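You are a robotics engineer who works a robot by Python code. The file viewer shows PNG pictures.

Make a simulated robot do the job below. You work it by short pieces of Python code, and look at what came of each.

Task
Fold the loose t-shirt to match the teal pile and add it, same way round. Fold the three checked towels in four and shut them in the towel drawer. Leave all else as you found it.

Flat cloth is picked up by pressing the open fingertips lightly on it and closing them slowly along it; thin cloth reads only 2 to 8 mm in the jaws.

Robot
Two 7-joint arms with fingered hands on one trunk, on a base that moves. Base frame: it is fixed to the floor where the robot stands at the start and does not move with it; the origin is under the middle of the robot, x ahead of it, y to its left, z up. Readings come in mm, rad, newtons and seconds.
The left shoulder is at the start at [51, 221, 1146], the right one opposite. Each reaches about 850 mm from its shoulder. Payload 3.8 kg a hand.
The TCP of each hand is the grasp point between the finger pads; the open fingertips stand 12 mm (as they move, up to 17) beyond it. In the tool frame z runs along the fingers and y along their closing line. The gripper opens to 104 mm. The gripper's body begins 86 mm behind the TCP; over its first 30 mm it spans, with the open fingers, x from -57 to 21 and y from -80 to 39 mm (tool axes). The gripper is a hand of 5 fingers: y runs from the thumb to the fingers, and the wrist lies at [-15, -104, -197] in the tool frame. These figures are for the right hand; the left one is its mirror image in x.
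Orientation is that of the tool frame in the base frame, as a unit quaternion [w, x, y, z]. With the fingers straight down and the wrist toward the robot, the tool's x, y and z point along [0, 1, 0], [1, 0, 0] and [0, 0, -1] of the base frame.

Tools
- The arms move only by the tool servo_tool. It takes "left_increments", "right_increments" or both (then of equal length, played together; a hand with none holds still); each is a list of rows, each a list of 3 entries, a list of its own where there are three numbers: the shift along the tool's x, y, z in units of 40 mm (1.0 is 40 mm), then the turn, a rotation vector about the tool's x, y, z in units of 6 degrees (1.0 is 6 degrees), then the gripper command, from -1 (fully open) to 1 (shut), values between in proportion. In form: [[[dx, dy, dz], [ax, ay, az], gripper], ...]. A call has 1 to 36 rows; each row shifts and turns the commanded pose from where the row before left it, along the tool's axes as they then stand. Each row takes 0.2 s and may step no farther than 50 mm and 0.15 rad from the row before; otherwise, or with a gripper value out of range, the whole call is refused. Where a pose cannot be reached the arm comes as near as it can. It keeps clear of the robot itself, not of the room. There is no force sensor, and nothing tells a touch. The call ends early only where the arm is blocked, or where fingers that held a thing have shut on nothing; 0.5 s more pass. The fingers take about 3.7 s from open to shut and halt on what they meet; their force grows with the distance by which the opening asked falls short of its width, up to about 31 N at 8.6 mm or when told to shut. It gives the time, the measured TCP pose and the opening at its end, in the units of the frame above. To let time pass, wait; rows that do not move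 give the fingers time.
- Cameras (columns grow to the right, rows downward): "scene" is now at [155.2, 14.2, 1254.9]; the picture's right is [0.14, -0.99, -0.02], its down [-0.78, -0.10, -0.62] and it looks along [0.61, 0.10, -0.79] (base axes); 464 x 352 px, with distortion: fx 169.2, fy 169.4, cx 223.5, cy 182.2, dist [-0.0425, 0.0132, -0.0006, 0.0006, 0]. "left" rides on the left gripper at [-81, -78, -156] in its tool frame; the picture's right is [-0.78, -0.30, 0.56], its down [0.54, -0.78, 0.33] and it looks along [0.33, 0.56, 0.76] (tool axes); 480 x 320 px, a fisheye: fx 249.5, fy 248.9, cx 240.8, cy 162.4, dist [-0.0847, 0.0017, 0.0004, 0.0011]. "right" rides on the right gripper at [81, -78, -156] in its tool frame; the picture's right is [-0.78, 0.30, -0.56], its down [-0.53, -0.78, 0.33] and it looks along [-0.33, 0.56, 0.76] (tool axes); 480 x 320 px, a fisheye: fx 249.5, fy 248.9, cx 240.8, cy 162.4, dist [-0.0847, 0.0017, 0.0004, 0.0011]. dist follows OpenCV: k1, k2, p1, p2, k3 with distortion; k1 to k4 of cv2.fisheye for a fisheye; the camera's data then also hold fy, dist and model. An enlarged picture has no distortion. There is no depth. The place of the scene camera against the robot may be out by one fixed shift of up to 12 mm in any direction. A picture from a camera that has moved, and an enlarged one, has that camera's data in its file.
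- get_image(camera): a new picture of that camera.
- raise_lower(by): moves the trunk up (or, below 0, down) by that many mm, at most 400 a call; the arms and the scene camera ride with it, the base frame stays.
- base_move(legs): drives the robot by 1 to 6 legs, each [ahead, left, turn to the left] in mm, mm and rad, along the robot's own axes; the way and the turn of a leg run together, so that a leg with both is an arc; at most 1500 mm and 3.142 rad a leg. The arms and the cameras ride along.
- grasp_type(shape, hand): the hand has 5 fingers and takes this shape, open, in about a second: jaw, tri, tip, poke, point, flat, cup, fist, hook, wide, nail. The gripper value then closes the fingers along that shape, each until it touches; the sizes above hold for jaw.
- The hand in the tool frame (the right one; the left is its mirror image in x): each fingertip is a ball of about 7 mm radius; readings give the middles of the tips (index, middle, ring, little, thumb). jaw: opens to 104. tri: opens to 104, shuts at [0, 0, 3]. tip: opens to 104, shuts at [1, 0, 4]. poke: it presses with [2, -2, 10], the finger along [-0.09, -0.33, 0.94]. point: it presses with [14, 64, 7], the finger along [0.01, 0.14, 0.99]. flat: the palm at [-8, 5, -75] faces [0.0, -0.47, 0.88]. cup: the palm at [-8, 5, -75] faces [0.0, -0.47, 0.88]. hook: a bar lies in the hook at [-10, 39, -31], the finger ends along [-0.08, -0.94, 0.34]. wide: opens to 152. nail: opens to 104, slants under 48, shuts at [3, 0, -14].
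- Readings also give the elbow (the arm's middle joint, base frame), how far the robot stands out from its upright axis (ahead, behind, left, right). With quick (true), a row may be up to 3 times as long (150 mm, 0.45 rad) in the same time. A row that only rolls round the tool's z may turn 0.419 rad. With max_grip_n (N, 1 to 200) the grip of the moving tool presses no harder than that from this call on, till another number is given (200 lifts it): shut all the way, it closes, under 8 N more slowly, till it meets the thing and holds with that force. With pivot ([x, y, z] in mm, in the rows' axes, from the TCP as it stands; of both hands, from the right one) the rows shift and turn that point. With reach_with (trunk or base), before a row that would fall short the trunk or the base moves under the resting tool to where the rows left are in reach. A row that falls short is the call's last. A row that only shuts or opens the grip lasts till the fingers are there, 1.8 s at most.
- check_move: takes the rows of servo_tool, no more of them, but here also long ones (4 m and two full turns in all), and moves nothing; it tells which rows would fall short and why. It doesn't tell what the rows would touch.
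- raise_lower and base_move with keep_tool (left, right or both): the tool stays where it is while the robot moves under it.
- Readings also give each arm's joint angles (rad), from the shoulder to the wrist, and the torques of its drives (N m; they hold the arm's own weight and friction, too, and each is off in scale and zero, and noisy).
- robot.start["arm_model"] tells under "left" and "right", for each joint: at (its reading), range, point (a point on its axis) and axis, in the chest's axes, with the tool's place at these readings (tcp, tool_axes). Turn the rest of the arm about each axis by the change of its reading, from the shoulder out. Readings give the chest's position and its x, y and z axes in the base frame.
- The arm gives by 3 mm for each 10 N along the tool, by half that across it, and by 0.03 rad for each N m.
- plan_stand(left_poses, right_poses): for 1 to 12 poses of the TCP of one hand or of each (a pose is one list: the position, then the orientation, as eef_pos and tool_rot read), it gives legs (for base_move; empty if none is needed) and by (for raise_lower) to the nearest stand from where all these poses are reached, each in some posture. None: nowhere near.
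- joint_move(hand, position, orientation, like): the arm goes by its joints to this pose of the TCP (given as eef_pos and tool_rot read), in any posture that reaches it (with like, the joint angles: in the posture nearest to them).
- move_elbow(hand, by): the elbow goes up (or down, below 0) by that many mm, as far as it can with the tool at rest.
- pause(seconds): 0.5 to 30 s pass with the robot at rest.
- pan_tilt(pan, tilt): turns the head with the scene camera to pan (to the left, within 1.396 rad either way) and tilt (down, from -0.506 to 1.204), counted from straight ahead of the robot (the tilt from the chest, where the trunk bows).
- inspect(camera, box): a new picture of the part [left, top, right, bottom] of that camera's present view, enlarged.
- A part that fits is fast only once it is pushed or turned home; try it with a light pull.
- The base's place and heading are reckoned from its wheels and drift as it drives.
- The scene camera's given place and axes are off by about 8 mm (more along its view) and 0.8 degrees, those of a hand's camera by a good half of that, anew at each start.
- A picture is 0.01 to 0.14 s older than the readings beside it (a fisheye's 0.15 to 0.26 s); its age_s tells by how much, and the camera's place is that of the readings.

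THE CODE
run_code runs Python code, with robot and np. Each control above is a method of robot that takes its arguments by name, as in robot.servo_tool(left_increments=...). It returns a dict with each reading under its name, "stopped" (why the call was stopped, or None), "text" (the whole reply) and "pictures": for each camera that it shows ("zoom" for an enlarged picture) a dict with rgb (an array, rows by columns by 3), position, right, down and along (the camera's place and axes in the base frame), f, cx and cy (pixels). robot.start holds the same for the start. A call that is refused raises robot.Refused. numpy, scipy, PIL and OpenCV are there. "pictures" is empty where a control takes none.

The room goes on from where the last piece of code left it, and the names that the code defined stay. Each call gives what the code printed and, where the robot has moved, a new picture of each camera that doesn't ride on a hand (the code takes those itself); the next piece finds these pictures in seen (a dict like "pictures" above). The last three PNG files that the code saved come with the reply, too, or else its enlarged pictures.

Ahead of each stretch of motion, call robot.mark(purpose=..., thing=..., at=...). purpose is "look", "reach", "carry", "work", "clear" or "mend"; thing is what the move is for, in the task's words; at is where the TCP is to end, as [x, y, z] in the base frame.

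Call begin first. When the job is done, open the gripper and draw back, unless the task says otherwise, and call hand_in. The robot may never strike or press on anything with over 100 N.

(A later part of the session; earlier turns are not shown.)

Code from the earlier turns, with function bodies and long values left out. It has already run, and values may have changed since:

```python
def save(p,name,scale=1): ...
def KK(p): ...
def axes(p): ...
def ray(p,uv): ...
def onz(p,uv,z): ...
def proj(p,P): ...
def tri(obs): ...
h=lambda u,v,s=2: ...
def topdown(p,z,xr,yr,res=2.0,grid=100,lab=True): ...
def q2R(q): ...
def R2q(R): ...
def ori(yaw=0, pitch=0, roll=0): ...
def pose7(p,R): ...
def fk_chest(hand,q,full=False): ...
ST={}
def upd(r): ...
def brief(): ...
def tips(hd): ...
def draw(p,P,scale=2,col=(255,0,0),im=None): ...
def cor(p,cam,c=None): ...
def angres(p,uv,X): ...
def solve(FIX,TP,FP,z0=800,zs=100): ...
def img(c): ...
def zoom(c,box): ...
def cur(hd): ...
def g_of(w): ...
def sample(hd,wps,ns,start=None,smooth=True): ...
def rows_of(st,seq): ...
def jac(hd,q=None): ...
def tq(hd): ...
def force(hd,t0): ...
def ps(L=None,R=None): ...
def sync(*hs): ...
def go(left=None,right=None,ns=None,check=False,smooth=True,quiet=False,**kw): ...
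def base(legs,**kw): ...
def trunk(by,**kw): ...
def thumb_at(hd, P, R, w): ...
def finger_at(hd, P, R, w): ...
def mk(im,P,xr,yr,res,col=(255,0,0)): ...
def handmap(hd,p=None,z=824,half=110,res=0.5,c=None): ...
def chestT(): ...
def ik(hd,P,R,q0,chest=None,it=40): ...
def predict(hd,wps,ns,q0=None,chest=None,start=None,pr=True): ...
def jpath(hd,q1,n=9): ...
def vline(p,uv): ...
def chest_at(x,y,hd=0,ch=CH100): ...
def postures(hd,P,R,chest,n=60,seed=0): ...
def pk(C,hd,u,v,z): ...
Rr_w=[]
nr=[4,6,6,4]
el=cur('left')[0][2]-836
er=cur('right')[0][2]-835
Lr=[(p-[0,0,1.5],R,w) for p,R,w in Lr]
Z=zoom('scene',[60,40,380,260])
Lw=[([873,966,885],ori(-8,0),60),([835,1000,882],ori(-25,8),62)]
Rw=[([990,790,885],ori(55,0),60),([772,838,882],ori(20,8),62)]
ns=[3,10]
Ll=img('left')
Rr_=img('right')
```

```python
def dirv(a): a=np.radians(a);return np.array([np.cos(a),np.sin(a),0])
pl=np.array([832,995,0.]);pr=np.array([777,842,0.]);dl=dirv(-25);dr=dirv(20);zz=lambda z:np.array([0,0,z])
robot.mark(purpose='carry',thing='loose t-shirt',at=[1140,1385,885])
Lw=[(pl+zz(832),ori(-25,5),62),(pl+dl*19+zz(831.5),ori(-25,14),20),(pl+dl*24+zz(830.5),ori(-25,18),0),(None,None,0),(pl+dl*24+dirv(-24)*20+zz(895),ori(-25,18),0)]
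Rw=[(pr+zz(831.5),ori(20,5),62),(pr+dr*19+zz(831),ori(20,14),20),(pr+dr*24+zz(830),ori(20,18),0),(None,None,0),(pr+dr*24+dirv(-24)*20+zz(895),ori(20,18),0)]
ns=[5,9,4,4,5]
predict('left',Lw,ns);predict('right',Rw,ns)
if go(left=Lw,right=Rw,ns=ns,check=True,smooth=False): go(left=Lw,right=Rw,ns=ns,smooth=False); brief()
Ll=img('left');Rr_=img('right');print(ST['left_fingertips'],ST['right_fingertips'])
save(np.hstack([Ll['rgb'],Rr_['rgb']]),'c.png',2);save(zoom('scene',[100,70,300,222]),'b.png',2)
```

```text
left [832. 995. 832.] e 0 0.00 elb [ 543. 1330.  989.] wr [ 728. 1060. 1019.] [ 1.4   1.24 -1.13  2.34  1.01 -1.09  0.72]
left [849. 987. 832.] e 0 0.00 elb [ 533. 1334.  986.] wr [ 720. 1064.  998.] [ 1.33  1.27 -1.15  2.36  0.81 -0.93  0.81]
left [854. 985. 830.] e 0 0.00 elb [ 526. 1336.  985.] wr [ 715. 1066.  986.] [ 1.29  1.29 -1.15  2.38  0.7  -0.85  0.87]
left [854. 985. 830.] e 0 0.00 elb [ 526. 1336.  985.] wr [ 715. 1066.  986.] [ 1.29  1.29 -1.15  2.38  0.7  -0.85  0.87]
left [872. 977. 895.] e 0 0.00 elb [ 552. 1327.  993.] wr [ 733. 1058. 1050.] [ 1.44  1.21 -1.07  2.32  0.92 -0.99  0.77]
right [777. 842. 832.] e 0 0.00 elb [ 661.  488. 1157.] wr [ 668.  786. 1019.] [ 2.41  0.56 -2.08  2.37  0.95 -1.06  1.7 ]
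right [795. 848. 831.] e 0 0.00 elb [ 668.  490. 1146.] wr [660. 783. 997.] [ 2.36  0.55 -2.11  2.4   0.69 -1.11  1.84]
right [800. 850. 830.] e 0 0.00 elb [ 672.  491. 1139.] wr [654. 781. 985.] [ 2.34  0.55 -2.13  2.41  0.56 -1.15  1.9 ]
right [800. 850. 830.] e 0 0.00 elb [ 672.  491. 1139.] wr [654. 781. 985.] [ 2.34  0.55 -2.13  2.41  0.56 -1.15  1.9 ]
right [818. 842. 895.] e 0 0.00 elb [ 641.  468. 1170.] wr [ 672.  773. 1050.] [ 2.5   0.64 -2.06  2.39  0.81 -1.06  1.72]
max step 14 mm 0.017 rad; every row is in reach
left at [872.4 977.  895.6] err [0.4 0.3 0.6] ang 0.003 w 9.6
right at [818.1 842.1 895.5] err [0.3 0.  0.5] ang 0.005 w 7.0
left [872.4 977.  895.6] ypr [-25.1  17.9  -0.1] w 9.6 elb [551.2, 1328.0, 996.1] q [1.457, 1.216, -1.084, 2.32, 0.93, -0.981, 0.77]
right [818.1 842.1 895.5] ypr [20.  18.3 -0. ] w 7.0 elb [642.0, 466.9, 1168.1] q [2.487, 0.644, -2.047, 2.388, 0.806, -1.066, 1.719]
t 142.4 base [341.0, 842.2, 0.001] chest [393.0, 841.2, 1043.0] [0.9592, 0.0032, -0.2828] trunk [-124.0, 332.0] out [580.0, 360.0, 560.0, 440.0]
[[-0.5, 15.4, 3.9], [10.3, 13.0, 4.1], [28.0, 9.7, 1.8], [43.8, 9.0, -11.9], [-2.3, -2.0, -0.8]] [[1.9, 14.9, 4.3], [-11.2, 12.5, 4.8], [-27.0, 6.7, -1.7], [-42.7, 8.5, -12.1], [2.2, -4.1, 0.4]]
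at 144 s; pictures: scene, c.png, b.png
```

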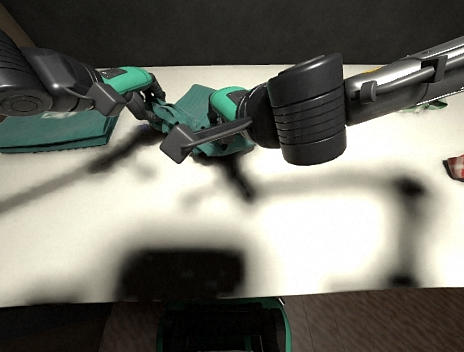

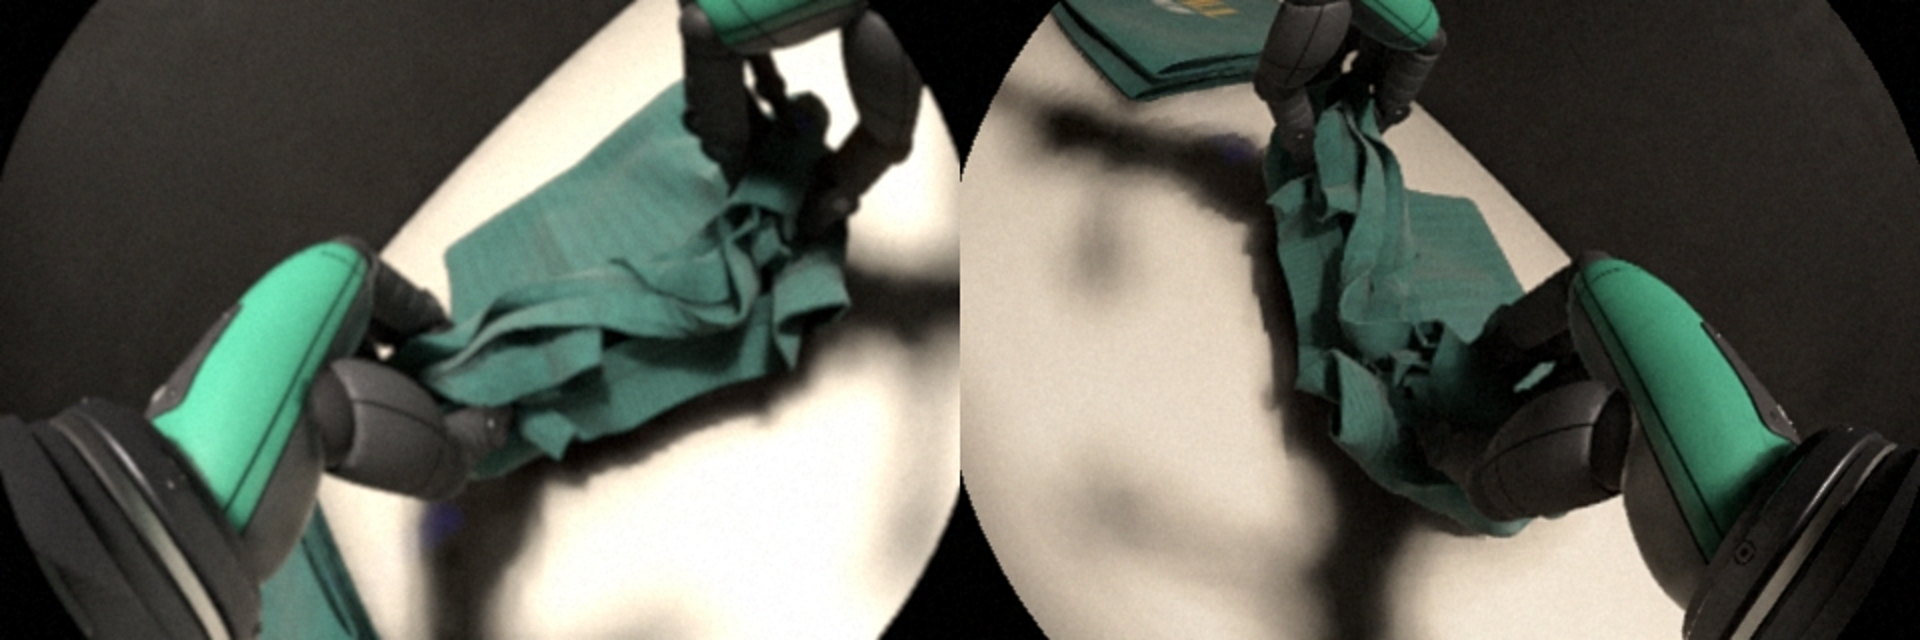

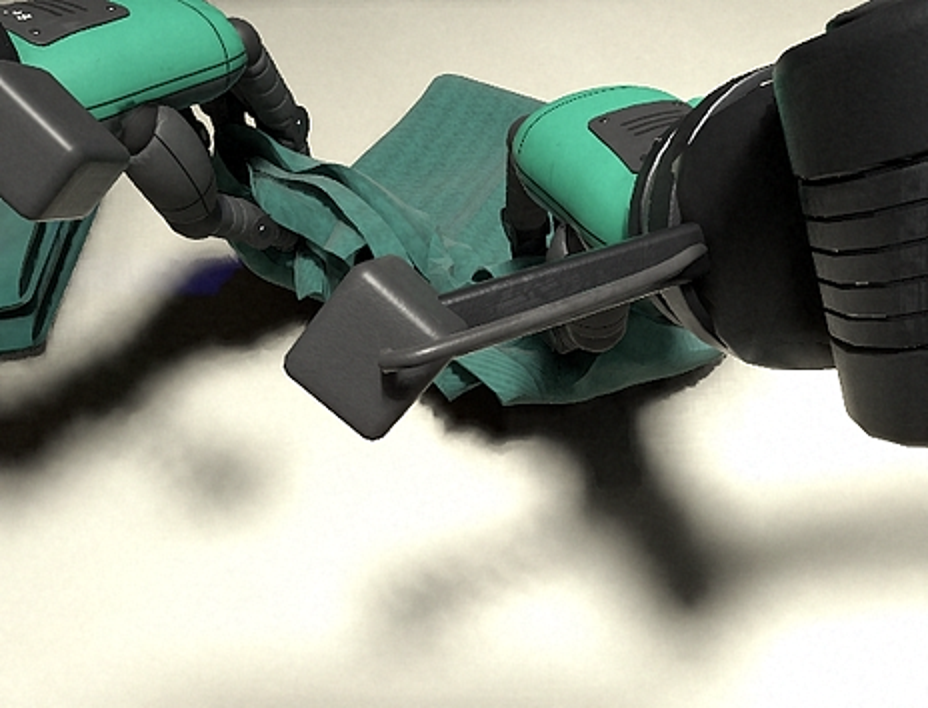

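```python
def two(M,hd,pit,sep=148,pitr=None,yl=-3.2,yr=41.8):
    M=np.array(M,float);n=dirv(hd+90)
    return (M+n*sep/2,ori(hd+yl,pit),0),(M-n*sep/2,ori(hd+yr,pit if pitr is None else pitr),0)
for bx,by_,bh in ((341,1040,12),(300,1020,15),(341,980,20)):
  ch=chest_at(bx,by_,bh);print('BASE',bx,by_,bh)
  for nm,M,pit in (('top',[855,1267,1145],42),('end',[1105,1294,890],0),('swp',[1185,1302,890],15)):
    l,r=two(M,6,pit)
    for hd,w in(('left',l),('right',r)):
        o=postures(hd,w[0],w[1],ch,14);
        if not o: print(nm,hd,'none');continue
        if hd=='left':
            o2=[a for a in o if a[1][3][2]>890];o2.sort(key=lambda a:a[1][3][1]);a=o2[0] if o2 else o[-1]
        else: a=o[len(o)//2]
        print('  ',nm,hd,len(o),a[0].round(2),'elb',a[1][3].round(),'wr',a[1][5].round())
```

```text
BASE 341 1040 12
   top left 11 [ 1.32 -0.4   0.21  2.24 -0.15 -1.85 -0.41] elb [ 648. 1221.  917.] wr [ 637. 1345. 1222.]
   top right 11 [ 1.62  0.42 -0.7   2.06  0.74 -1.32  0.66] elb [762. 799. 987.] wr [ 733. 1028. 1222.]
   end left 14 [ 1.8  -0.18  0.73  0.38 -0.61 -1.17 -0.26] elb [ 675. 1304. 1036.] wr [ 992. 1377. 1087.]
end right none
swp left none
swp right none
BASE 300 1020 15
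   top left 12 [ 1.34 -0.4   0.23  2.06 -0.09 -1.7  -0.4 ] elb [ 599. 1218.  920.] wr [ 637. 1345. 1222.]
   top right 13 [ 1.61  0.44 -0.7   1.95  0.73 -1.25  0.6 ] elb [733. 797. 987.] wr [ 733. 1028. 1222.]
end left none
end right none
swp left none
swp right none
BASE 341 980 20
   top left 12 [ 1.35 -0.4   0.27  2.08 -0.01 -1.77 -0.44] elb [ 623. 1205.  924.] wr [ 637. 1345. 1222.]
   top right 13 [ 1.57  0.35 -0.65  2.04  0.58 -1.44  0.65] elb [789. 820. 973.] wr [ 733. 1028. 1222.]
end left none
end right none
swp left none
swp right none
at 144 s; pictures: none, as the robot has not moved
```

```python
for bx,by_,bh in ((430,1060,8),(435,1050,12)):
  ch=chest_at(bx,by_,bh);print('BASE',bx,by_,bh)
  for nm,M,pit in (('top',[865,1267,1145],42),('mid',[980,1281,1020],20),('end',[1105,1294,890],-5),('swp',[1185,1302,890],15)):
    l,r=two(M,6,pit)
    for hd,w in(('left',l),('right',r)):
        o=postures(hd,w[0],w[1],ch,12);
        if not o: print(nm,hd,'none');continue
        if hd=='left':
            o2=[a for a in o if a[1][3][2]>890];o2.sort(key=lambda a:a[1][3][1]);aa=[o2[0],o2[len(o2)//2]] if o2 else [o[-1]]
        else: aa=[o[len(o)//2]]
        for a in aa: print('  ',nm,hd,len(o),a[0].round(2),'elb',a[1][3].round(),'wr',a[1][5].round())
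seqM=[([905,895,1010],-20,28),([905,935,1148],-8,42)]
Lw=[two(*a)[0] for a in seqM];Rw=[two(*a)[1] for a in seqM];ns=[7,8]
predict('left',Lw,ns);predict('right',Rw,ns);go(left=Lw,right=Rw,ns=ns,check=True)
```

```text
BASE 430 1060 8
   top left 7 [ 1.29  0.51  0.04  2.5   0.64 -1.99  0.45] elb [ 696. 1466.  919.] wr [ 647. 1345. 1222.]
   top left 7 [-0.13  1.64  1.28  2.5   1.18 -1.2   1.03] elb [ 475. 1582. 1071.] wr [ 647. 1345. 1222.]
   top right 9 [ 1.66  0.36 -0.71  2.25  0.75 -1.47  0.8 ] elb [838. 807. 997.] wr [ 743. 1028. 1222.]
   mid left 12 [ 1.35  0.96 -0.52  2.13  0.89 -1.52  0.69] elb [ 623. 1544.  965.] wr [ 806. 1361. 1170.]
   mid left 12 [ 1.49  1.07 -0.71  2.13  0.97 -1.43  0.77] elb [ 607. 1558.  996.] wr [ 806. 1361. 1170.]
   mid right 11 [ 1.64  0.38 -0.92  1.83  0.94 -1.33  0.55] elb [836. 806. 987.] wr [ 888. 1075. 1170.]
   end left 12 [ 1.41 -0.37  0.55  1.28 -0.53 -1.65 -0.45] elb [ 760. 1237.  934.] wr [1010. 1378. 1096.]
   end left 12 [ 1.57  0.59 -0.89  1.28  0.94 -1.46  0.4 ] elb [ 716. 1469.  977.] wr [1010. 1378. 1096.]
   end right 12 [ 1.74 -0.03 -1.    0.78  1.06 -1.31  0.  ] elb [ 833.  928. 1012.] wr [1065. 1146. 1096.]
   swp left 12 [ 1.39 -0.37  0.61  1.21 -0.37 -1.22 -0.49] elb [ 757. 1239.  926.] wr [1025. 1383. 1054.]
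   swp left 12 [ 1.47  0.52 -0.79  1.21  0.7  -1.09  0.37] elb [ 720. 1452.  949.] wr [1025. 1383. 1054.]
   swp right 11 [ 1.69 -0.01 -0.95  0.64  1.12 -0.89 -0.2 ] elb [ 834.  922. 1000.] wr [1102. 1106. 1053.]
BASE 435 1050 12
   top left 6 [ 1.29  0.44  0.    2.47  0.62 -1.95  0.41] elb [ 684. 1457.  914.] wr [ 647. 1345. 1222.]
   top left 6 [ 2.95  1.45 -1.85  2.47  1.17 -1.12  1.04] elb [ 453. 1573. 1083.] wr [ 647. 1345. 1222.]
   top right 9 [ 1.65  0.39 -0.68  2.29  0.73 -1.54  0.82] elb [858. 819. 995.] wr [ 743. 1028. 1222.]
   mid left 12 [ 1.4   0.89 -0.59  2.08  0.89 -1.5   0.67] elb [ 615. 1536.  966.] wr [ 806. 1361. 1170.]
   mid left 12 [ 1.51  0.97 -0.73  2.08  0.95 -1.42  0.73] elb [ 602. 1547.  990.] wr [ 806. 1361. 1170.]
   mid right 11 [ 1.61  0.45 -0.89  1.89  0.92 -1.37  0.59] elb [855. 806. 982.] wr [ 888. 1075. 1170.]
   end left 12 [ 1.42 -0.38  0.48  1.21 -0.47 -1.64 -0.41] elb [ 753. 1247.  937.] wr [1010. 1378. 1096.]
   end left 12 [ 1.6   0.49 -0.91  1.21  0.94 -1.45  0.36] elb [ 711. 1455.  980.] wr [1010. 1378. 1096.]
   end right 12 [ 1.7   0.09 -0.99  0.94  1.04 -1.35  0.09] elb [ 855.  911. 1000.] wr [1065. 1146. 1096.]
   swp left 12 [ 1.39 -0.36  0.51  1.12 -0.31 -1.2  -0.44] elb [ 750. 1253.  927.] wr [1025. 1383. 1054.]
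   swp left 12 [ 1.51  0.43 -0.83  1.12  0.72 -1.06  0.33] elb [ 715. 1439.  956.] wr [1025. 1383. 1053.]
   swp right 11 [ 1.64  0.13 -0.96  0.84  1.06 -0.93 -0.07] elb [855. 899. 984.] wr [1102. 1106. 1053.]
left [ 930.  965. 1010.] e 0 0.00 elb [ 596. 1304. 1010.] wr [ 766. 1051. 1135.] [ 1.63  1.05 -0.99  2.14  0.97 -1.05  0.73]
left [ 915. 1008. 1148.] e 0 0.00 elb [ 589. 1309. 1043.] wr [ 713. 1064. 1225.] [ 1.81  1.07 -0.86  2.18  0.89 -1.22  0.88]
right [ 880.  825. 1010.] e 0 0.00 elb [ 604.  436. 1183.] wr [ 714.  743. 1135.] [ 2.63  0.77 -1.99  2.24  0.93 -0.91  1.47]
right [ 895.  862. 1148.] e 0 0.00 elb [ 588.  436. 1199.] wr [ 729.  733. 1225.] [ 2.72  0.78 -1.87  2.06  1.03 -0.64  1.27]
max step 21 mm 0.040 rad; every row is in reach
at 147 s; pictures: scene
```

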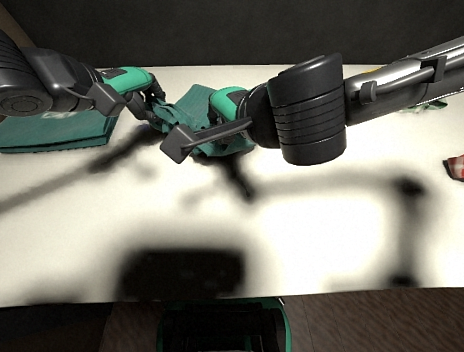

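```python
def pick_post(hd,w,ch,key,n=25):
    o=postures(hd,w[0],w[1],ch,n); return min(o,key=key)
chA=chest_at(305,1050,10);chB=chest_at(425,1060,10)
top=two([850,1266,1148],6,40)
qL,pL=pick_post('left',top[0],chA,lambda a:abs(a[1][3][1]-1340)+(a[1][3][2]>1000)*500,40);print(qL,pL[3])
qR,pR=pick_post('right',top[1],chA,lambda a:abs(a[1][3][2]-1150));print(qR,pR[3])
seq=[([900,1271,1095],6,28),([1000,1283,995],6,5)]
qL=predict('left',[two(*a)[0] for a in seq],[5,7],q0=qL,chest=chA,start=top[0][:2]);qR=predict('right',[two(*a)[1] for a in seq],[5,7],q0=qR,chest=chA,start=top[1][:2])
mid=two(*seq[-1])
for t in np.linspace(0.1,1,10):
    ch=chest_at(305+120*t,1050+10*t,10);qL,e,a,pL=ik('left',mid[0][0],mid[0][1],qL,ch);qR,e2,a2,pR=ik('right',mid[1][0],mid[1][1],qR,ch)
print('after step',qL,pL[3],e,qR,pR[3],e2)
seq2=[([1060,1289,935],6,-3),([1105,1294,890],6,-8),([1185,1302,890],6,10)]
predict('left',[two(*a)[0] for a in seq2],[4,4,6],q0=qL,chest=chB,start=mid[0][:2]);predict('right',[two(*a)[1] for a in seq2],[4,4,6],q0=qR,chest=chB,start=mid[1][:2])
seqM=[([905,897,1010],-19,26),([915,958,1148],-4,40)]
Lw=[two(*a)[0] for a in seqM];Rw=[two(*a)[1] for a in seqM];ns=[7,9]
if go(left=Lw,right=Rw,ns=ns,check=True): go(left=Lw,right=Rw,ns=ns); brief()
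upd(robot.pan_tilt(pan=0.15,tilt=0.35))
save(np.hstack([img('left')['rgb'],img('right')['rgb']]),'c.png',1.5);save(img('scene'),'b.png',2)
```

```text
[ 1.308  0.148 -0.028  2.145  0.261 -1.799  0.108] [ 605.696 1370.565  904.995]
[ 2.37   0.718 -1.523  1.932  1.105 -0.753  0.976] [ 666.527  716.723 1149.269]
left [ 892. 1345. 1095.] e 0 0.00 elb [ 607. 1368.  907.] wr [ 707. 1351. 1220.] [ 1.32  0.14 -0.07  1.92  0.25 -1.79  0.09]
left [ 992. 1357.  995.] e 0 0.00 elb [ 630. 1356.  957.] wr [ 870. 1366. 1182.] [ 1.5   0.1  -0.16  1.22  0.24 -1.68  0.03]
right [ 908. 1197. 1095.] e 0 0.00 elb [ 684.  749. 1146.] wr [ 795. 1050. 1220.] [ 2.32  0.6  -1.59  1.69  1.36 -0.78  0.68]
right [1008. 1209.  995.] e 0 0.00 elb [ 712.  879. 1113.] wr [ 937. 1109. 1182.] [ 2.14  0.16 -1.6   0.86  1.74 -1.03  0.06]
after step [ 1.257  0.189 -0.123  1.815  0.327 -2.007  0.127] [ 716.154 1387.925  892.335] 0.001637156856603567 [ 2.28   0.443 -1.669  1.554  1.599 -1.01   0.537] [ 818.871  804.856 1141.345] 0.2119527001526442
left [1052. 1363.  935.] e 0 0.00 elb [ 725. 1380.  904.] wr [ 958. 1373. 1137.] [ 1.31  0.16 -0.18  1.47  0.3  -1.85  0.08]
left [1097. 1368.  890.] e 0 0.00 elb [ 740. 1370.  929.] wr [1021. 1379. 1100.] [ 1.4   0.12 -0.22  1.13  0.29 -1.7   0.04]
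left [1177. 1376.  890.] e 0 0.00 elb [ 741. 1364.  928.] wr [1040. 1384. 1066.] [ 1.4   0.1  -0.21  1.    0.26 -1.27  0.01]
right [1068. 1215.  935.] e 0 0.00 elb [ 835.  862. 1109.] wr [1016. 1136. 1137.] [ 2.14  0.26 -1.7   1.16  1.69 -1.06  0.28]
right [1113. 1220.  890.] e 0 0.00 elb [ 833.  929. 1076.] wr [1073. 1154. 1100.] [ 2.02  0.03 -1.69  0.7   1.76 -1.12  0.01]
right [1193. 1228.  890.] e 0 0.00 elb [ 833.  942. 1048.] wr [1112. 1117. 1066.] [ 1.92 -0.02 -1.58  0.46  1.79 -0.82 -0.26]
max step 21 mm 0.040 rad; every row is in reach
left at [ 920.3 1032.6 1147.7] err [ 0.1  0.8 -0.3] ang 0.004 w 5.0
right at [ 910.6  884.3 1147.6] err [ 0.8  0.1 -0.4] ang 0.001 w 5.3
left [ 920.3 1032.6 1147.7] ypr [-7.2 39.8  0. ] w 5.0 elb [587.9, 1310.0, 1045.0] q [1.827, 1.082, -0.853, 2.142, 0.901, -1.281, 0.86]
right [ 910.6  884.3 1147.6] ypr [37.7 39.9  0.1] w 5.3 elb [610.1, 453.0, 1193.1] q [2.632, 0.709, -1.81, 1.936, 1.159, -0.593, 1.093]
t 154.8 base [341.0, 842.3, 0.001] chest [393.6, 841.3, 1041.5] [0.9586, 0.0031, -0.2848] trunk [-124.0, 332.0] out [610.0, 360.0, 550.0, 460.0]
at 156 s; pictures: scene, c.png, b.png
```

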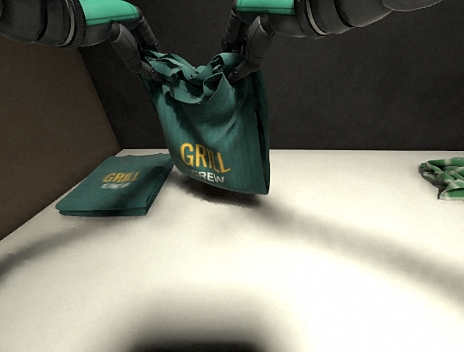

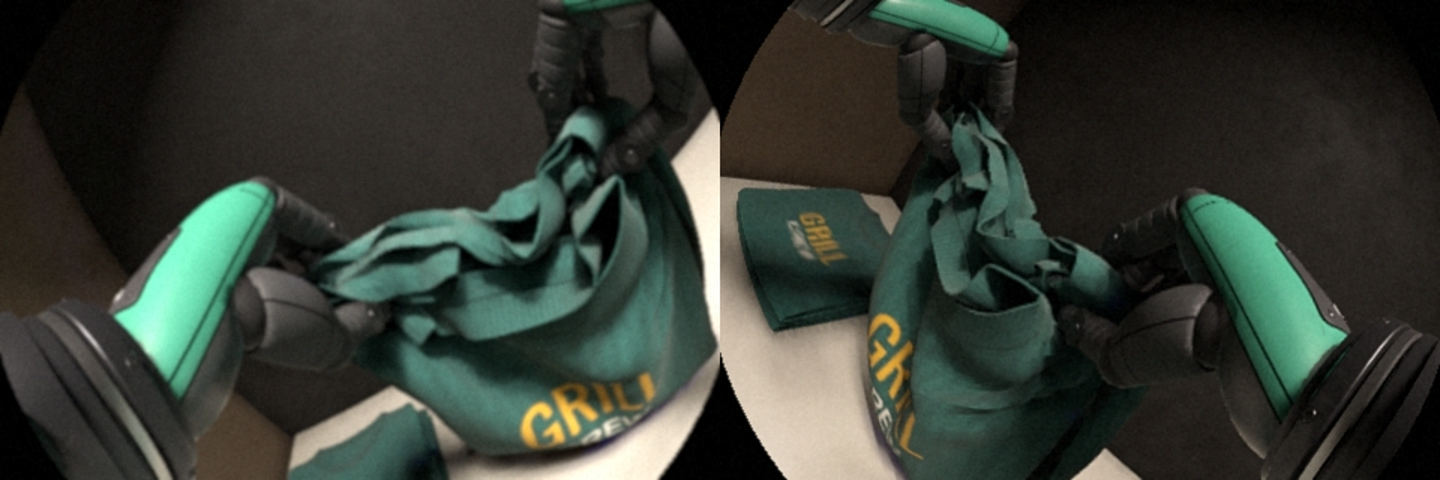

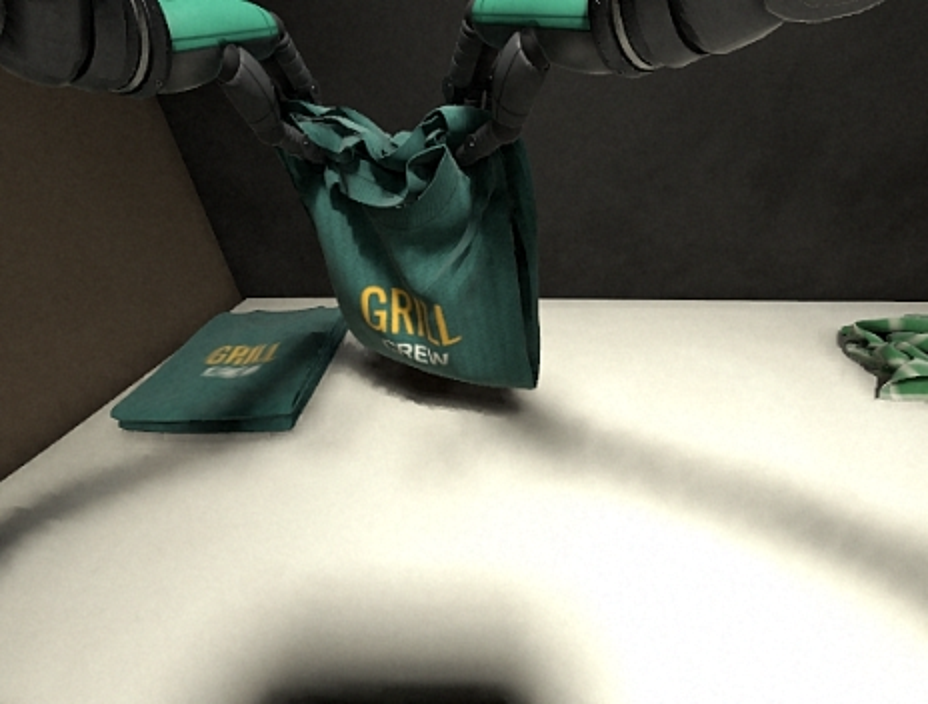

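```python
Sx=img('scene')
for xx in (860,900,940):
    v=ray(Sx,[h(537,387),h(420,372)]);o=Sx['position'];print(xx,[(o+a*(xx-o[0])/a[0]).round().tolist() for a in v])
print('pile bottom',onz(Sx,[h(121,429),h(293,429)],821))
l,r=two([900,958,1158],-4,40,sep=168)
go(left=[l],right=[r],ns=[4])
upd(robot.move_elbow(hand='left',by=-130)); brief()
save(img('scene'),'b.png',2)
```

```text
860 [[860.0, 812.0, 934.0], [860.0, 937.0, 947.0]]
900 [[900.0, 805.0, 901.0], [900.0, 948.0, 915.0]]
940 [[940.0, 798.0, 868.0], [940.0, 959.0, 884.0]]
pile bottom [[ 846.275 1402.968  821.   ]
 [ 874.335 1136.603  821.   ]]
left at [ 906.3 1042.3 1157.8] err [ 0.4  0.5 -0.2] ang 0.006 w 5.0
right at [ 895.5  873.9 1157.7] err [ 1.4 -0.3 -0.3] ang 0.004 w 5.3
left [ 906.2 1042.1 1158.2] ypr [-6.7 39.9 -0.4] w 5.0 elb [687.1, 1156.0, 921.9] q [1.351, 0.333, -0.08, 2.164, 0.429, -1.801, 0.264]
right [ 895.5  874.1 1157.8] ypr [37.6 40.   0.3] w 5.3 elb [605.1, 440.1, 1186.1] q [2.615, 0.761, -1.742, 1.979, 1.197, -0.646, 1.045]
t 159.9 base [341.1, 842.2, 0.001] chest [393.8, 841.4, 1042.0] [0.9587, 0.0032, -0.2845] trunk [-124.0, 332.0] out [600.0, 360.0, 380.0, 460.0]
at 160 s; pictures: scene, b.png
```

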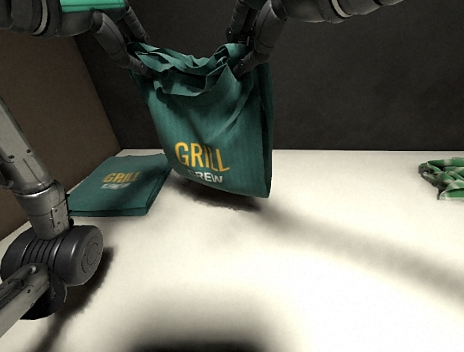

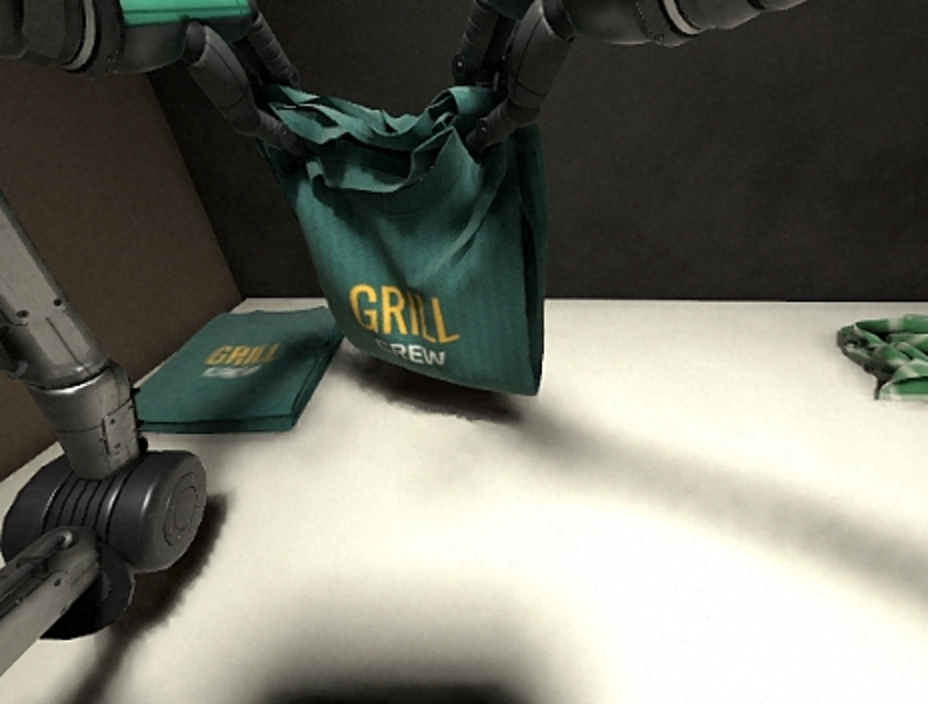

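```python
Sx=img('scene')
for z_ in (880,900): print(onz(Sx,[h(538,394),h(470,385),h(400,367),h(347,340)],z_).round().tolist())
def legs_to(x,y,hd):
    bx,by_,bh=ST['robot x, y, heading'];d=np.array([x-bx,y-by_]);dh=np.radians(hd)-bh
    # an arc with constant body velocity
    c,s_=np.cos(bh),np.sin(bh);db=np.array([c*d[0]+s_*d[1],-s_*d[0]+c*d[1]])
    if abs(dh)>1e-4:
        V=np.array([[np.sin(dh),-(1-np.cos(dh))],[1-np.cos(dh),np.sin(dh)]])/dh;db=np.linalg.solve(V,db)
    return [[float(db[0]),float(db[1]),float(dh)]]
lg=legs_to(315,1048,10);print(lg)
base(lg);brief()
Sx=img('scene');save(Sx,'b.png',2)
save(np.hstack([img('left')['rgb'],img('right')['rgb']]),'c.png',1.5)
```

```text
[[912.0, 800.0, 880.0], [923.0, 888.0, 880.0], [956.0, 992.0, 880.0], [1022.0, 1098.0, 880.0]]
[[889.0, 804.0, 900.0], [899.0, 886.0, 900.0], [929.0, 982.0, 900.0], [991.0, 1082.0, 900.0]]
[[-7.9703799049848865, 207.55596989557966, 0.17353292519943295]]
left [ 832.4 1349.4 1158.4] ypr [ 3.3 39.8  0.1] w 5.0 elb [595.8, 1423.1, 922.9] q [1.354, 0.337, -0.082, 2.161, 0.435, -1.801, 0.26]
right [ 852.1 1181.8 1157.2] ypr [48.1 39.9  0.1] w 5.3 elb [644.9, 702.8, 1186.0] q [2.616, 0.759, -1.742, 1.979, 1.199, -0.649, 1.044]
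t 163.2 base [314.0, 1048.8, 0.184] chest [364.6, 1058.5, 1042.0] [0.9422, 0.1772, -0.2845] trunk [-124.0, 332.0] out [600.0, 380.0, 380.0, 460.0]
at 164 s; pictures: scene, b.png, c.png
```

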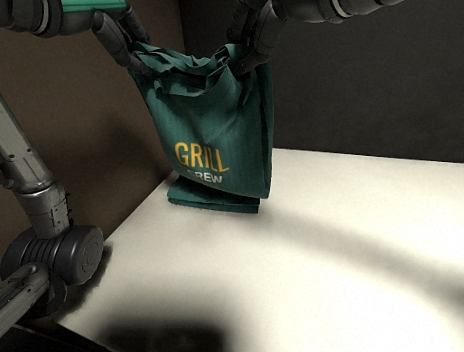

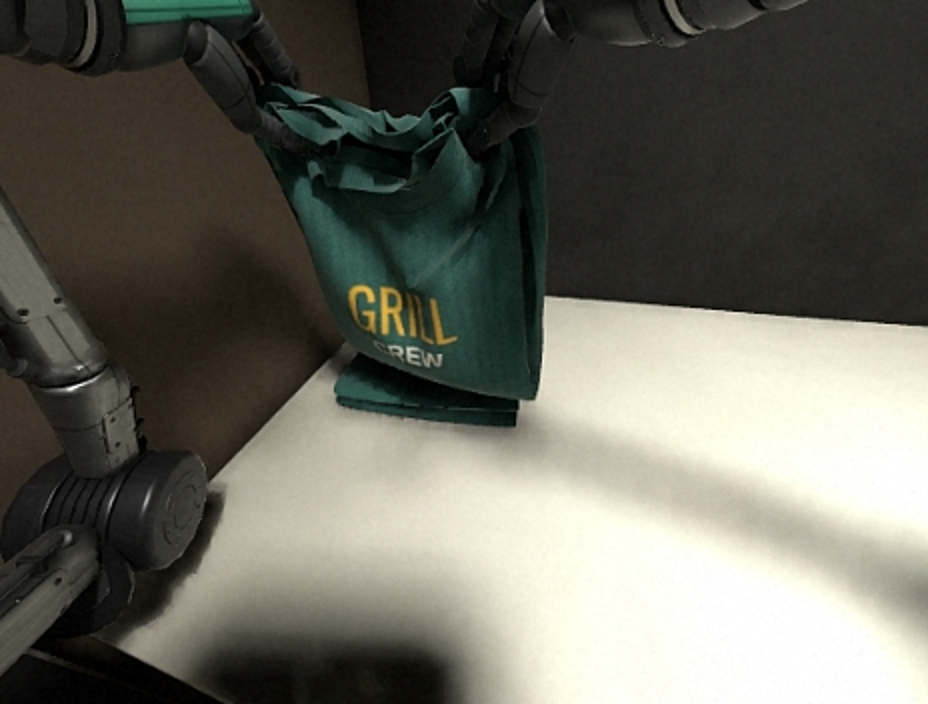

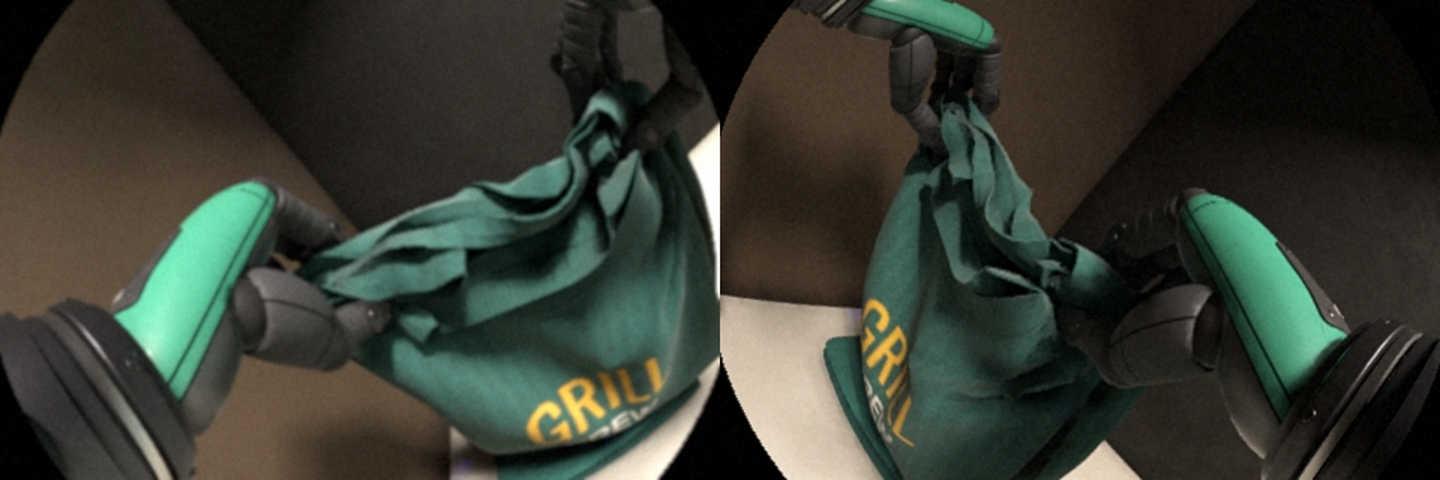

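```python
print('pile bottom',onz(Sx,[h(338,406),h(516,426)],821).round().tolist(),'table left edge',onz(Sx,[h(215,478),h(330,360)],821).round().tolist(),'front',onz(Sx,[h(110,645),h(210,700)],821).round().tolist())
for z_ in (880,900): print(onz(Sx,[h(533,399),h(470,391),h(400,371),h(345,341)],z_).round().tolist())
upd(robot.move_elbow(hand='left',by=-16)); brief()
save(zoom('scene',[140,130,300,240]),'b.png',2)
```

```text
pile bottom [[844.0, 1400.0, 821.0], [877.0, 1134.0, 821.0]] table left edge [[685.0, 1479.0, 821.0], [948.0, 1483.0, 821.0]] front [[527.0, 1426.0, 821.0], [528.0, 1313.0, 821.0]]
[[871.0, 1117.0, 880.0], [865.0, 1197.0, 880.0], [881.0, 1304.0, 880.0], [933.0, 1427.0, 880.0]]
[[848.0, 1117.0, 900.0], [843.0, 1191.0, 900.0], [858.0, 1291.0, 900.0], [905.0, 1405.0, 900.0]]
left [ 832.2 1349.9 1158.3] ypr [ 3.4 39.9 -0. ] w 5.0 elb [601.0, 1409.1, 920.0] q [1.347, 0.281, -0.058, 2.161, 0.389, -1.82, 0.211]
right [ 851.9 1182.4 1157.5] ypr [48.2 39.9  0.1] w 5.3 elb [645.1, 702.9, 1186.9] q [2.615, 0.761, -1.744, 1.979, 1.197, -0.648, 1.045]
t 164.5 base [314.0, 1048.7, 0.184] chest [364.4, 1058.9, 1042.5] [0.9425, 0.1771, -0.2836] trunk [-124.0, 332.0] out [600.0, 380.0, 360.0, 460.0]
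at 165 s; pictures: scene, b.png
```

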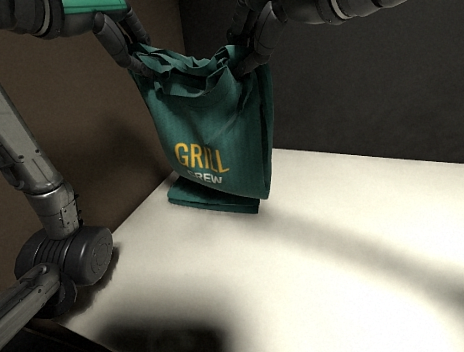

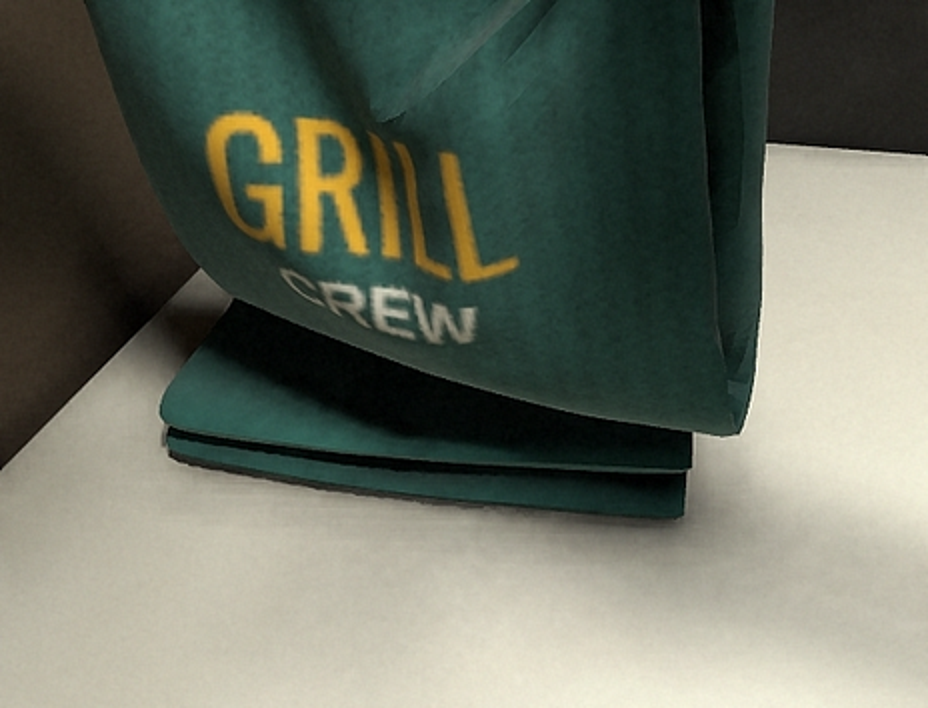

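```python
def two(M,hd,pit,sep=168,pitr=None,yl=-3.2,yr=41.8):
    M=np.array(M,float);n=dirv(hd+90)
    return (M+n*sep/2,ori(hd+yl,pit),0),(M-n*sep/2,ori(hd+yr,pit if pitr is None else pitr),0)
seq=[([815,1268,1118],14,31),([838,1270,1088],12,30),([900,1275,1052],8,22)]
Lw=[two(*a)[0] for a in seq];Rw=[two(*a)[1] for a in seq];ns=[4,3,5]
predict('left',Lw,ns);predict('right',Rw,ns);go(left=Lw,right=Rw,ns=ns,check=True)
```

```text
left [ 795. 1350. 1118.] e 0 0.00 elb [ 581. 1447.  927.] wr [ 604. 1328. 1233.] [ 1.35  0.44 -0.17  2.26  0.45 -2.01  0.44]
left [ 821. 1352. 1088.] e 0 0.00 elb [ 568. 1446.  902.] wr [ 631. 1338. 1207.] [ 1.24  0.45 -0.17  2.23  0.44 -1.89  0.41]
left [ 888. 1358. 1052.] e 0 0.00 elb [ 579. 1436.  907.] wr [ 717. 1359. 1196.] [ 1.28  0.41 -0.22  1.94  0.48 -1.76  0.31]
right [ 835. 1186. 1118.] e 0 0.00 elb [ 651.  707. 1182.] wr [ 740. 1020. 1233.] [ 2.58  0.75 -1.76  1.95  1.52 -0.62  0.71]
right [ 855. 1188. 1088.] e 0 0.00 elb [ 659.  713. 1176.] wr [ 756. 1026. 1206.] [ 2.54  0.73 -1.81  1.94  1.42 -0.6   0.78]
right [ 912. 1192. 1052.] e 0 0.00 elb [ 681.  751. 1173.] wr [ 813. 1052. 1196.] [ 2.47  0.59 -1.84  1.71  1.56 -0.66  0.62]
max step 20 mm 0.051 rad; every row is in reach
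at 165 s; pictures: scene
```

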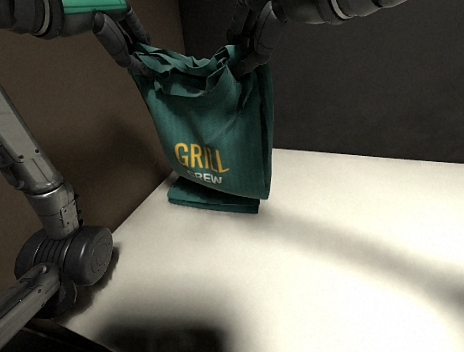

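```python
qL=np.array(ST['left_joint angles']);qR=np.array(ST['right_joint angles'])
def fkw(hd,q,ch):
    p,r=fk_chest(hd,q);return ch[1]@p+ch[0],ch[1]@r
plan=[((272,1028,13),[([815,1272,1112],12,34),([848,1272,1082],10,25),([897,1274,1066],8,12)],[4,3,4]),
      ((334,1038,13),[([972,1282,997],6,0)],[6]),
      ((400,1048,13),[([1065,1290,945],6,-3),([1105,1294,890],6,-3),([1185,1302,895],6,22)],[4,4,6])]
for b,seq,ns in plan:
    ch=chest_at(*b);sl=fkw('left',qL,ch);sr=fkw('right',qR,ch);print('base',b,'M',((sl[0]+sr[0])/2).round())
    qL=predict('left',[two(*a)[0] for a in seq],ns,q0=qL,chest=ch,start=sl);qR=predict('right',[two(*a)[1] for a in seq],ns,q0=qR,chest=ch,start=sr)
```

```text
base (272, 1028, 13) M [ 792. 1266. 1158.]
left [ 798. 1354. 1112.] e 0 0.00 elb [ 536. 1398.  900.] wr [ 601. 1339. 1217.] [ 1.27  0.29 -0.11  2.13  0.33 -1.81  0.24]
left [ 833. 1355. 1082.] e 0 0.00 elb [ 544. 1392.  910.] wr [ 655. 1349. 1217.] [ 1.31  0.27 -0.14  1.94  0.36 -1.81  0.21]
left [ 885. 1357. 1066.] e 0 0.00 elb [ 569. 1380.  957.] wr [ 741. 1360. 1237.] [ 1.5   0.21 -0.21  1.54  0.39 -1.82  0.14]
right [ 832. 1190. 1112.] e 0 0.00 elb [ 632.  710. 1177.] wr [ 728. 1022. 1217.] [ 2.54  0.72 -1.8   1.88  1.35 -0.57  0.82]
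right [ 863. 1189. 1082.] e 0 0.00 elb [ 644.  736. 1178.] wr [ 764. 1040. 1217.] [ 2.5   0.62 -1.82  1.72  1.56 -0.66  0.62]
right [ 909. 1191. 1066.] e 0 0.00 elb [ 663.  794. 1174.] wr [ 828. 1072. 1237.] [ 2.42  0.43 -1.78  1.34  1.82 -0.9   0.31]
base (334, 1038, 13) M [ 959. 1284. 1066.]
left [ 963. 1366.  997.] e 0 0.00 elb [ 633. 1382.  953.] wr [ 858. 1375. 1194.] [ 1.49  0.19 -0.25  1.34  0.41 -1.83  0.09]
right [ 981. 1198.  997.] e 0 0.00 elb [ 737.  841. 1155.] wr [ 921. 1111. 1194.] [ 2.33  0.31 -1.83  1.18  1.87 -1.02  0.26]
base (400, 1048, 13) M [1038. 1292.  997.]
left [1056. 1374.  945.] e 0 0.00 elb [ 701. 1383.  946.] wr [ 962. 1384. 1147.] [ 1.47  0.16 -0.28  1.2   0.39 -1.72  0.07]
left [1096. 1378.  890.] e 0 0.00 elb [ 706. 1372.  949.] wr [1002. 1388. 1092.] [ 1.48  0.12 -0.31  0.97  0.37 -1.51  0.03]
left [1176. 1386.  895.] e 0 0.00 elb [ 697. 1369.  923.] wr [1005. 1392. 1039.] [ 1.38  0.11 -0.28  0.96  0.33 -0.99  0.  ]
right [1074. 1206.  945.] e 0 0.00 elb [ 814.  872. 1127.] wr [1022. 1127. 1147.] [ 2.23  0.25 -1.85  1.04  1.88 -1.01  0.16]
right [1114. 1210.  890.] e 0 0.00 elb [ 821.  906. 1087.] wr [1062. 1131. 1092.] [ 2.08  0.14 -1.85  0.78  1.9  -0.97  0.  ]
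right [1194. 1218.  895.] e 0 0.00 elb [ 829.  881. 1048.] wr [1090. 1082. 1039.] [ 1.93  0.23 -1.73  0.76  1.88 -0.51 -0.19]
at 165 s; pictures: none, as the robot has not moved
```

```python
base(legs_to(272,1028,13))
b,seq,ns=plan[0];Lw=[two(*a)[0] for a in seq];Rw=[two(*a)[1] for a in seq]
predict('left',Lw,ns)
if go(left=Lw,right=Rw,ns=ns,check=True): go(left=Lw,right=Rw,ns=ns); brief()
Z=zoom('scene',[110,60,330,230]);save(Z,'b.png',2);save(np.hstack([img('left')['rgb'],img('right')['rgb']]),'c.png',1.5)
```

```text
left [ 798. 1354. 1112.] e 0 0.00 elb [ 535. 1399.  900.] wr [ 600. 1339. 1217.] [ 1.27  0.29 -0.11  2.13  0.32 -1.81  0.24]
left [ 833. 1355. 1082.] e 0 0.00 elb [ 544. 1393.  910.] wr [ 655. 1349. 1217.] [ 1.32  0.26 -0.15  1.94  0.36 -1.81  0.21]
left [ 885. 1357. 1066.] e 0 0.00 elb [ 569. 1381.  958.] wr [ 741. 1360. 1237.] [ 1.5   0.21 -0.21  1.53  0.39 -1.82  0.14]
max step 17 mm 0.057 rad; every row is in reach
left at [ 883.6 1356.4 1067.3] err [-1.7 -0.8  1.3] ang 0.004 w 4.8
right at [ 907.3 1190.6 1066.8] err [-1.4 -0.2  0.8] ang 0.006 w 5.3
left [ 883.6 1356.4 1067.3] ypr [ 4.6 12.2 -0. ] w 4.8 elb [566.0, 1385.9, 958.9] q [1.504, 0.229, -0.232, 1.539, 0.415, -1.815, 0.159]
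right [ 907.3 1190.6 1066.8] ypr [49.6 12.3  0.1] w 5.3 elb [660.9, 792.9, 1174.1] q [2.424, 0.436, -1.784, 1.344, 1.815, -0.894, 0.321]
t 169.6 base [270.8, 1029.4, 0.227] chest [321.1, 1040.9, 1042.1] [0.9342, 0.2163, -0.2838] trunk [-124.0, 332.0] out [720.0, 380.0, 340.0, 390.0]
at 170 s; pictures: scene, b.png, c.png
```

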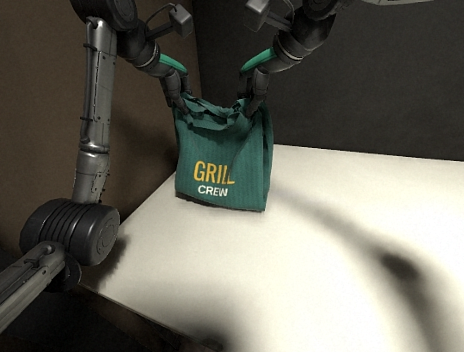

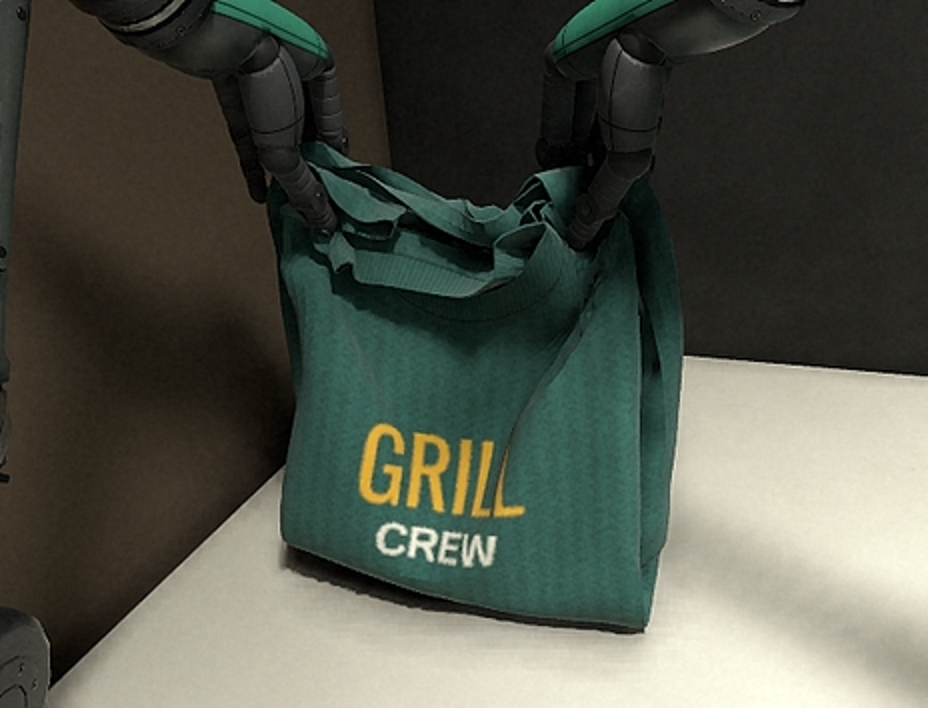

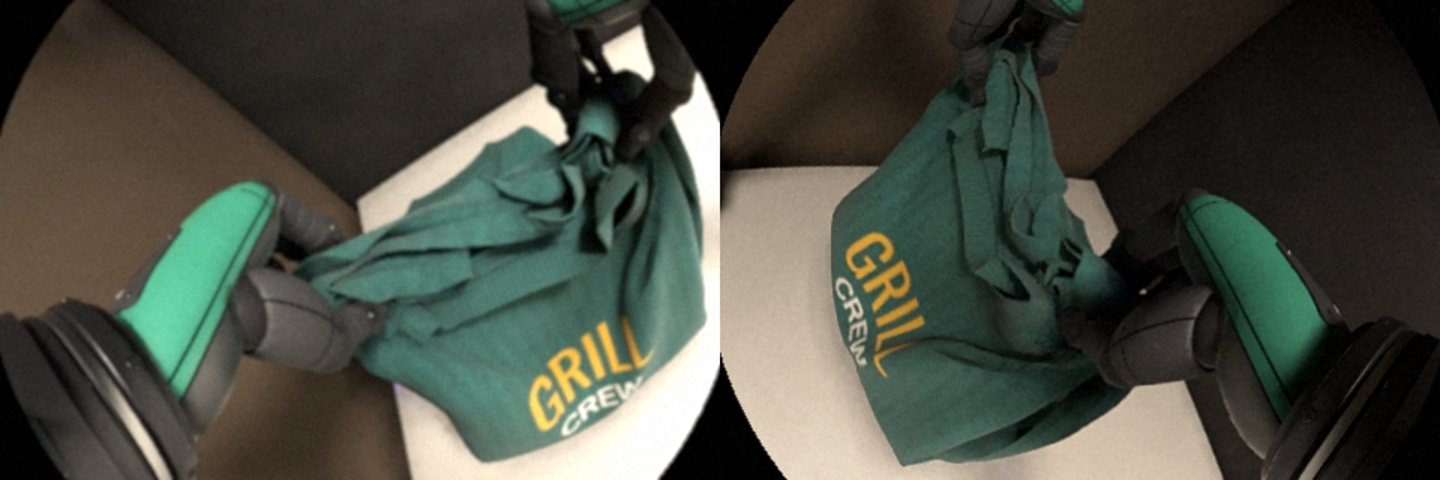

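```python
Ll=img('left');Rr_=img('right')
print(tri([(Z,h(283,540)),(Ll,h(481,461,1.5))]),tri([(Z,h(643,628)),(Rr_,h(183,465,1.5)),(Ll,h(706,320,1.5))]))
base(legs_to(334,1038,13))
b,seq,ns=plan[1];Lw=[two(*a)[0] for a in seq];Rw=[two(*a)[1] for a in seq]
predict('left',Lw,ns)
if go(left=Lw,right=Rw,ns=ns,check=True): go(left=Lw,right=Rw,ns=ns); brief()
Z=zoom('scene',[110,70,330,240]);Ll=img('left');Rr_=img('right');save(Z,'b.png',2);save(np.hstack([Ll['rgb'],Rr_['rgb']]),'c.png',1.5)
```

```text
(array([ 810.091, 1386.201,  860.127]), [1.1, 1.1]) (array([ 829.488, 1124.177,  835.889]), [1.6, 4.4, 3.5])
left [ 963. 1366.  997.] e 0 0.00 elb [ 634. 1387.  954.] wr [ 858. 1375. 1194.] [ 1.49  0.21 -0.27  1.36  0.44 -1.83  0.11]
max step 12 mm 0.036 rad; every row is in reach
left at [ 962.5 1365.7  997.9] err [-0.7  0.2  0.9] ang 0.006 w 4.8
right at [ 980.4 1198.8  998.2] err [-0.4  0.3  1.2] ang 0.006 w 4.3
left [ 962.5 1365.7  997.9] ypr [ 3.1  0.2 -0.2] w 4.8 elb [630.9, 1392.1, 955.9] q [1.491, 0.225, -0.295, 1.361, 0.464, -1.82, 0.133]
right [ 980.4 1198.8  998.2] ypr [47.7  0.3  0.1] w 4.3 elb [738.1, 837.8, 1157.9] q [2.339, 0.321, -1.836, 1.199, 1.869, -1.012, 0.271]
t 173.8 base [331.9, 1038.4, 0.226] chest [386.3, 1050.4, 1043.1] [0.9343, 0.2169, -0.2831] trunk [-124.0, 332.0] out [740.0, 370.0, 340.0, 360.0]
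at 174 s; pictures: scene, b.png, c.png
```

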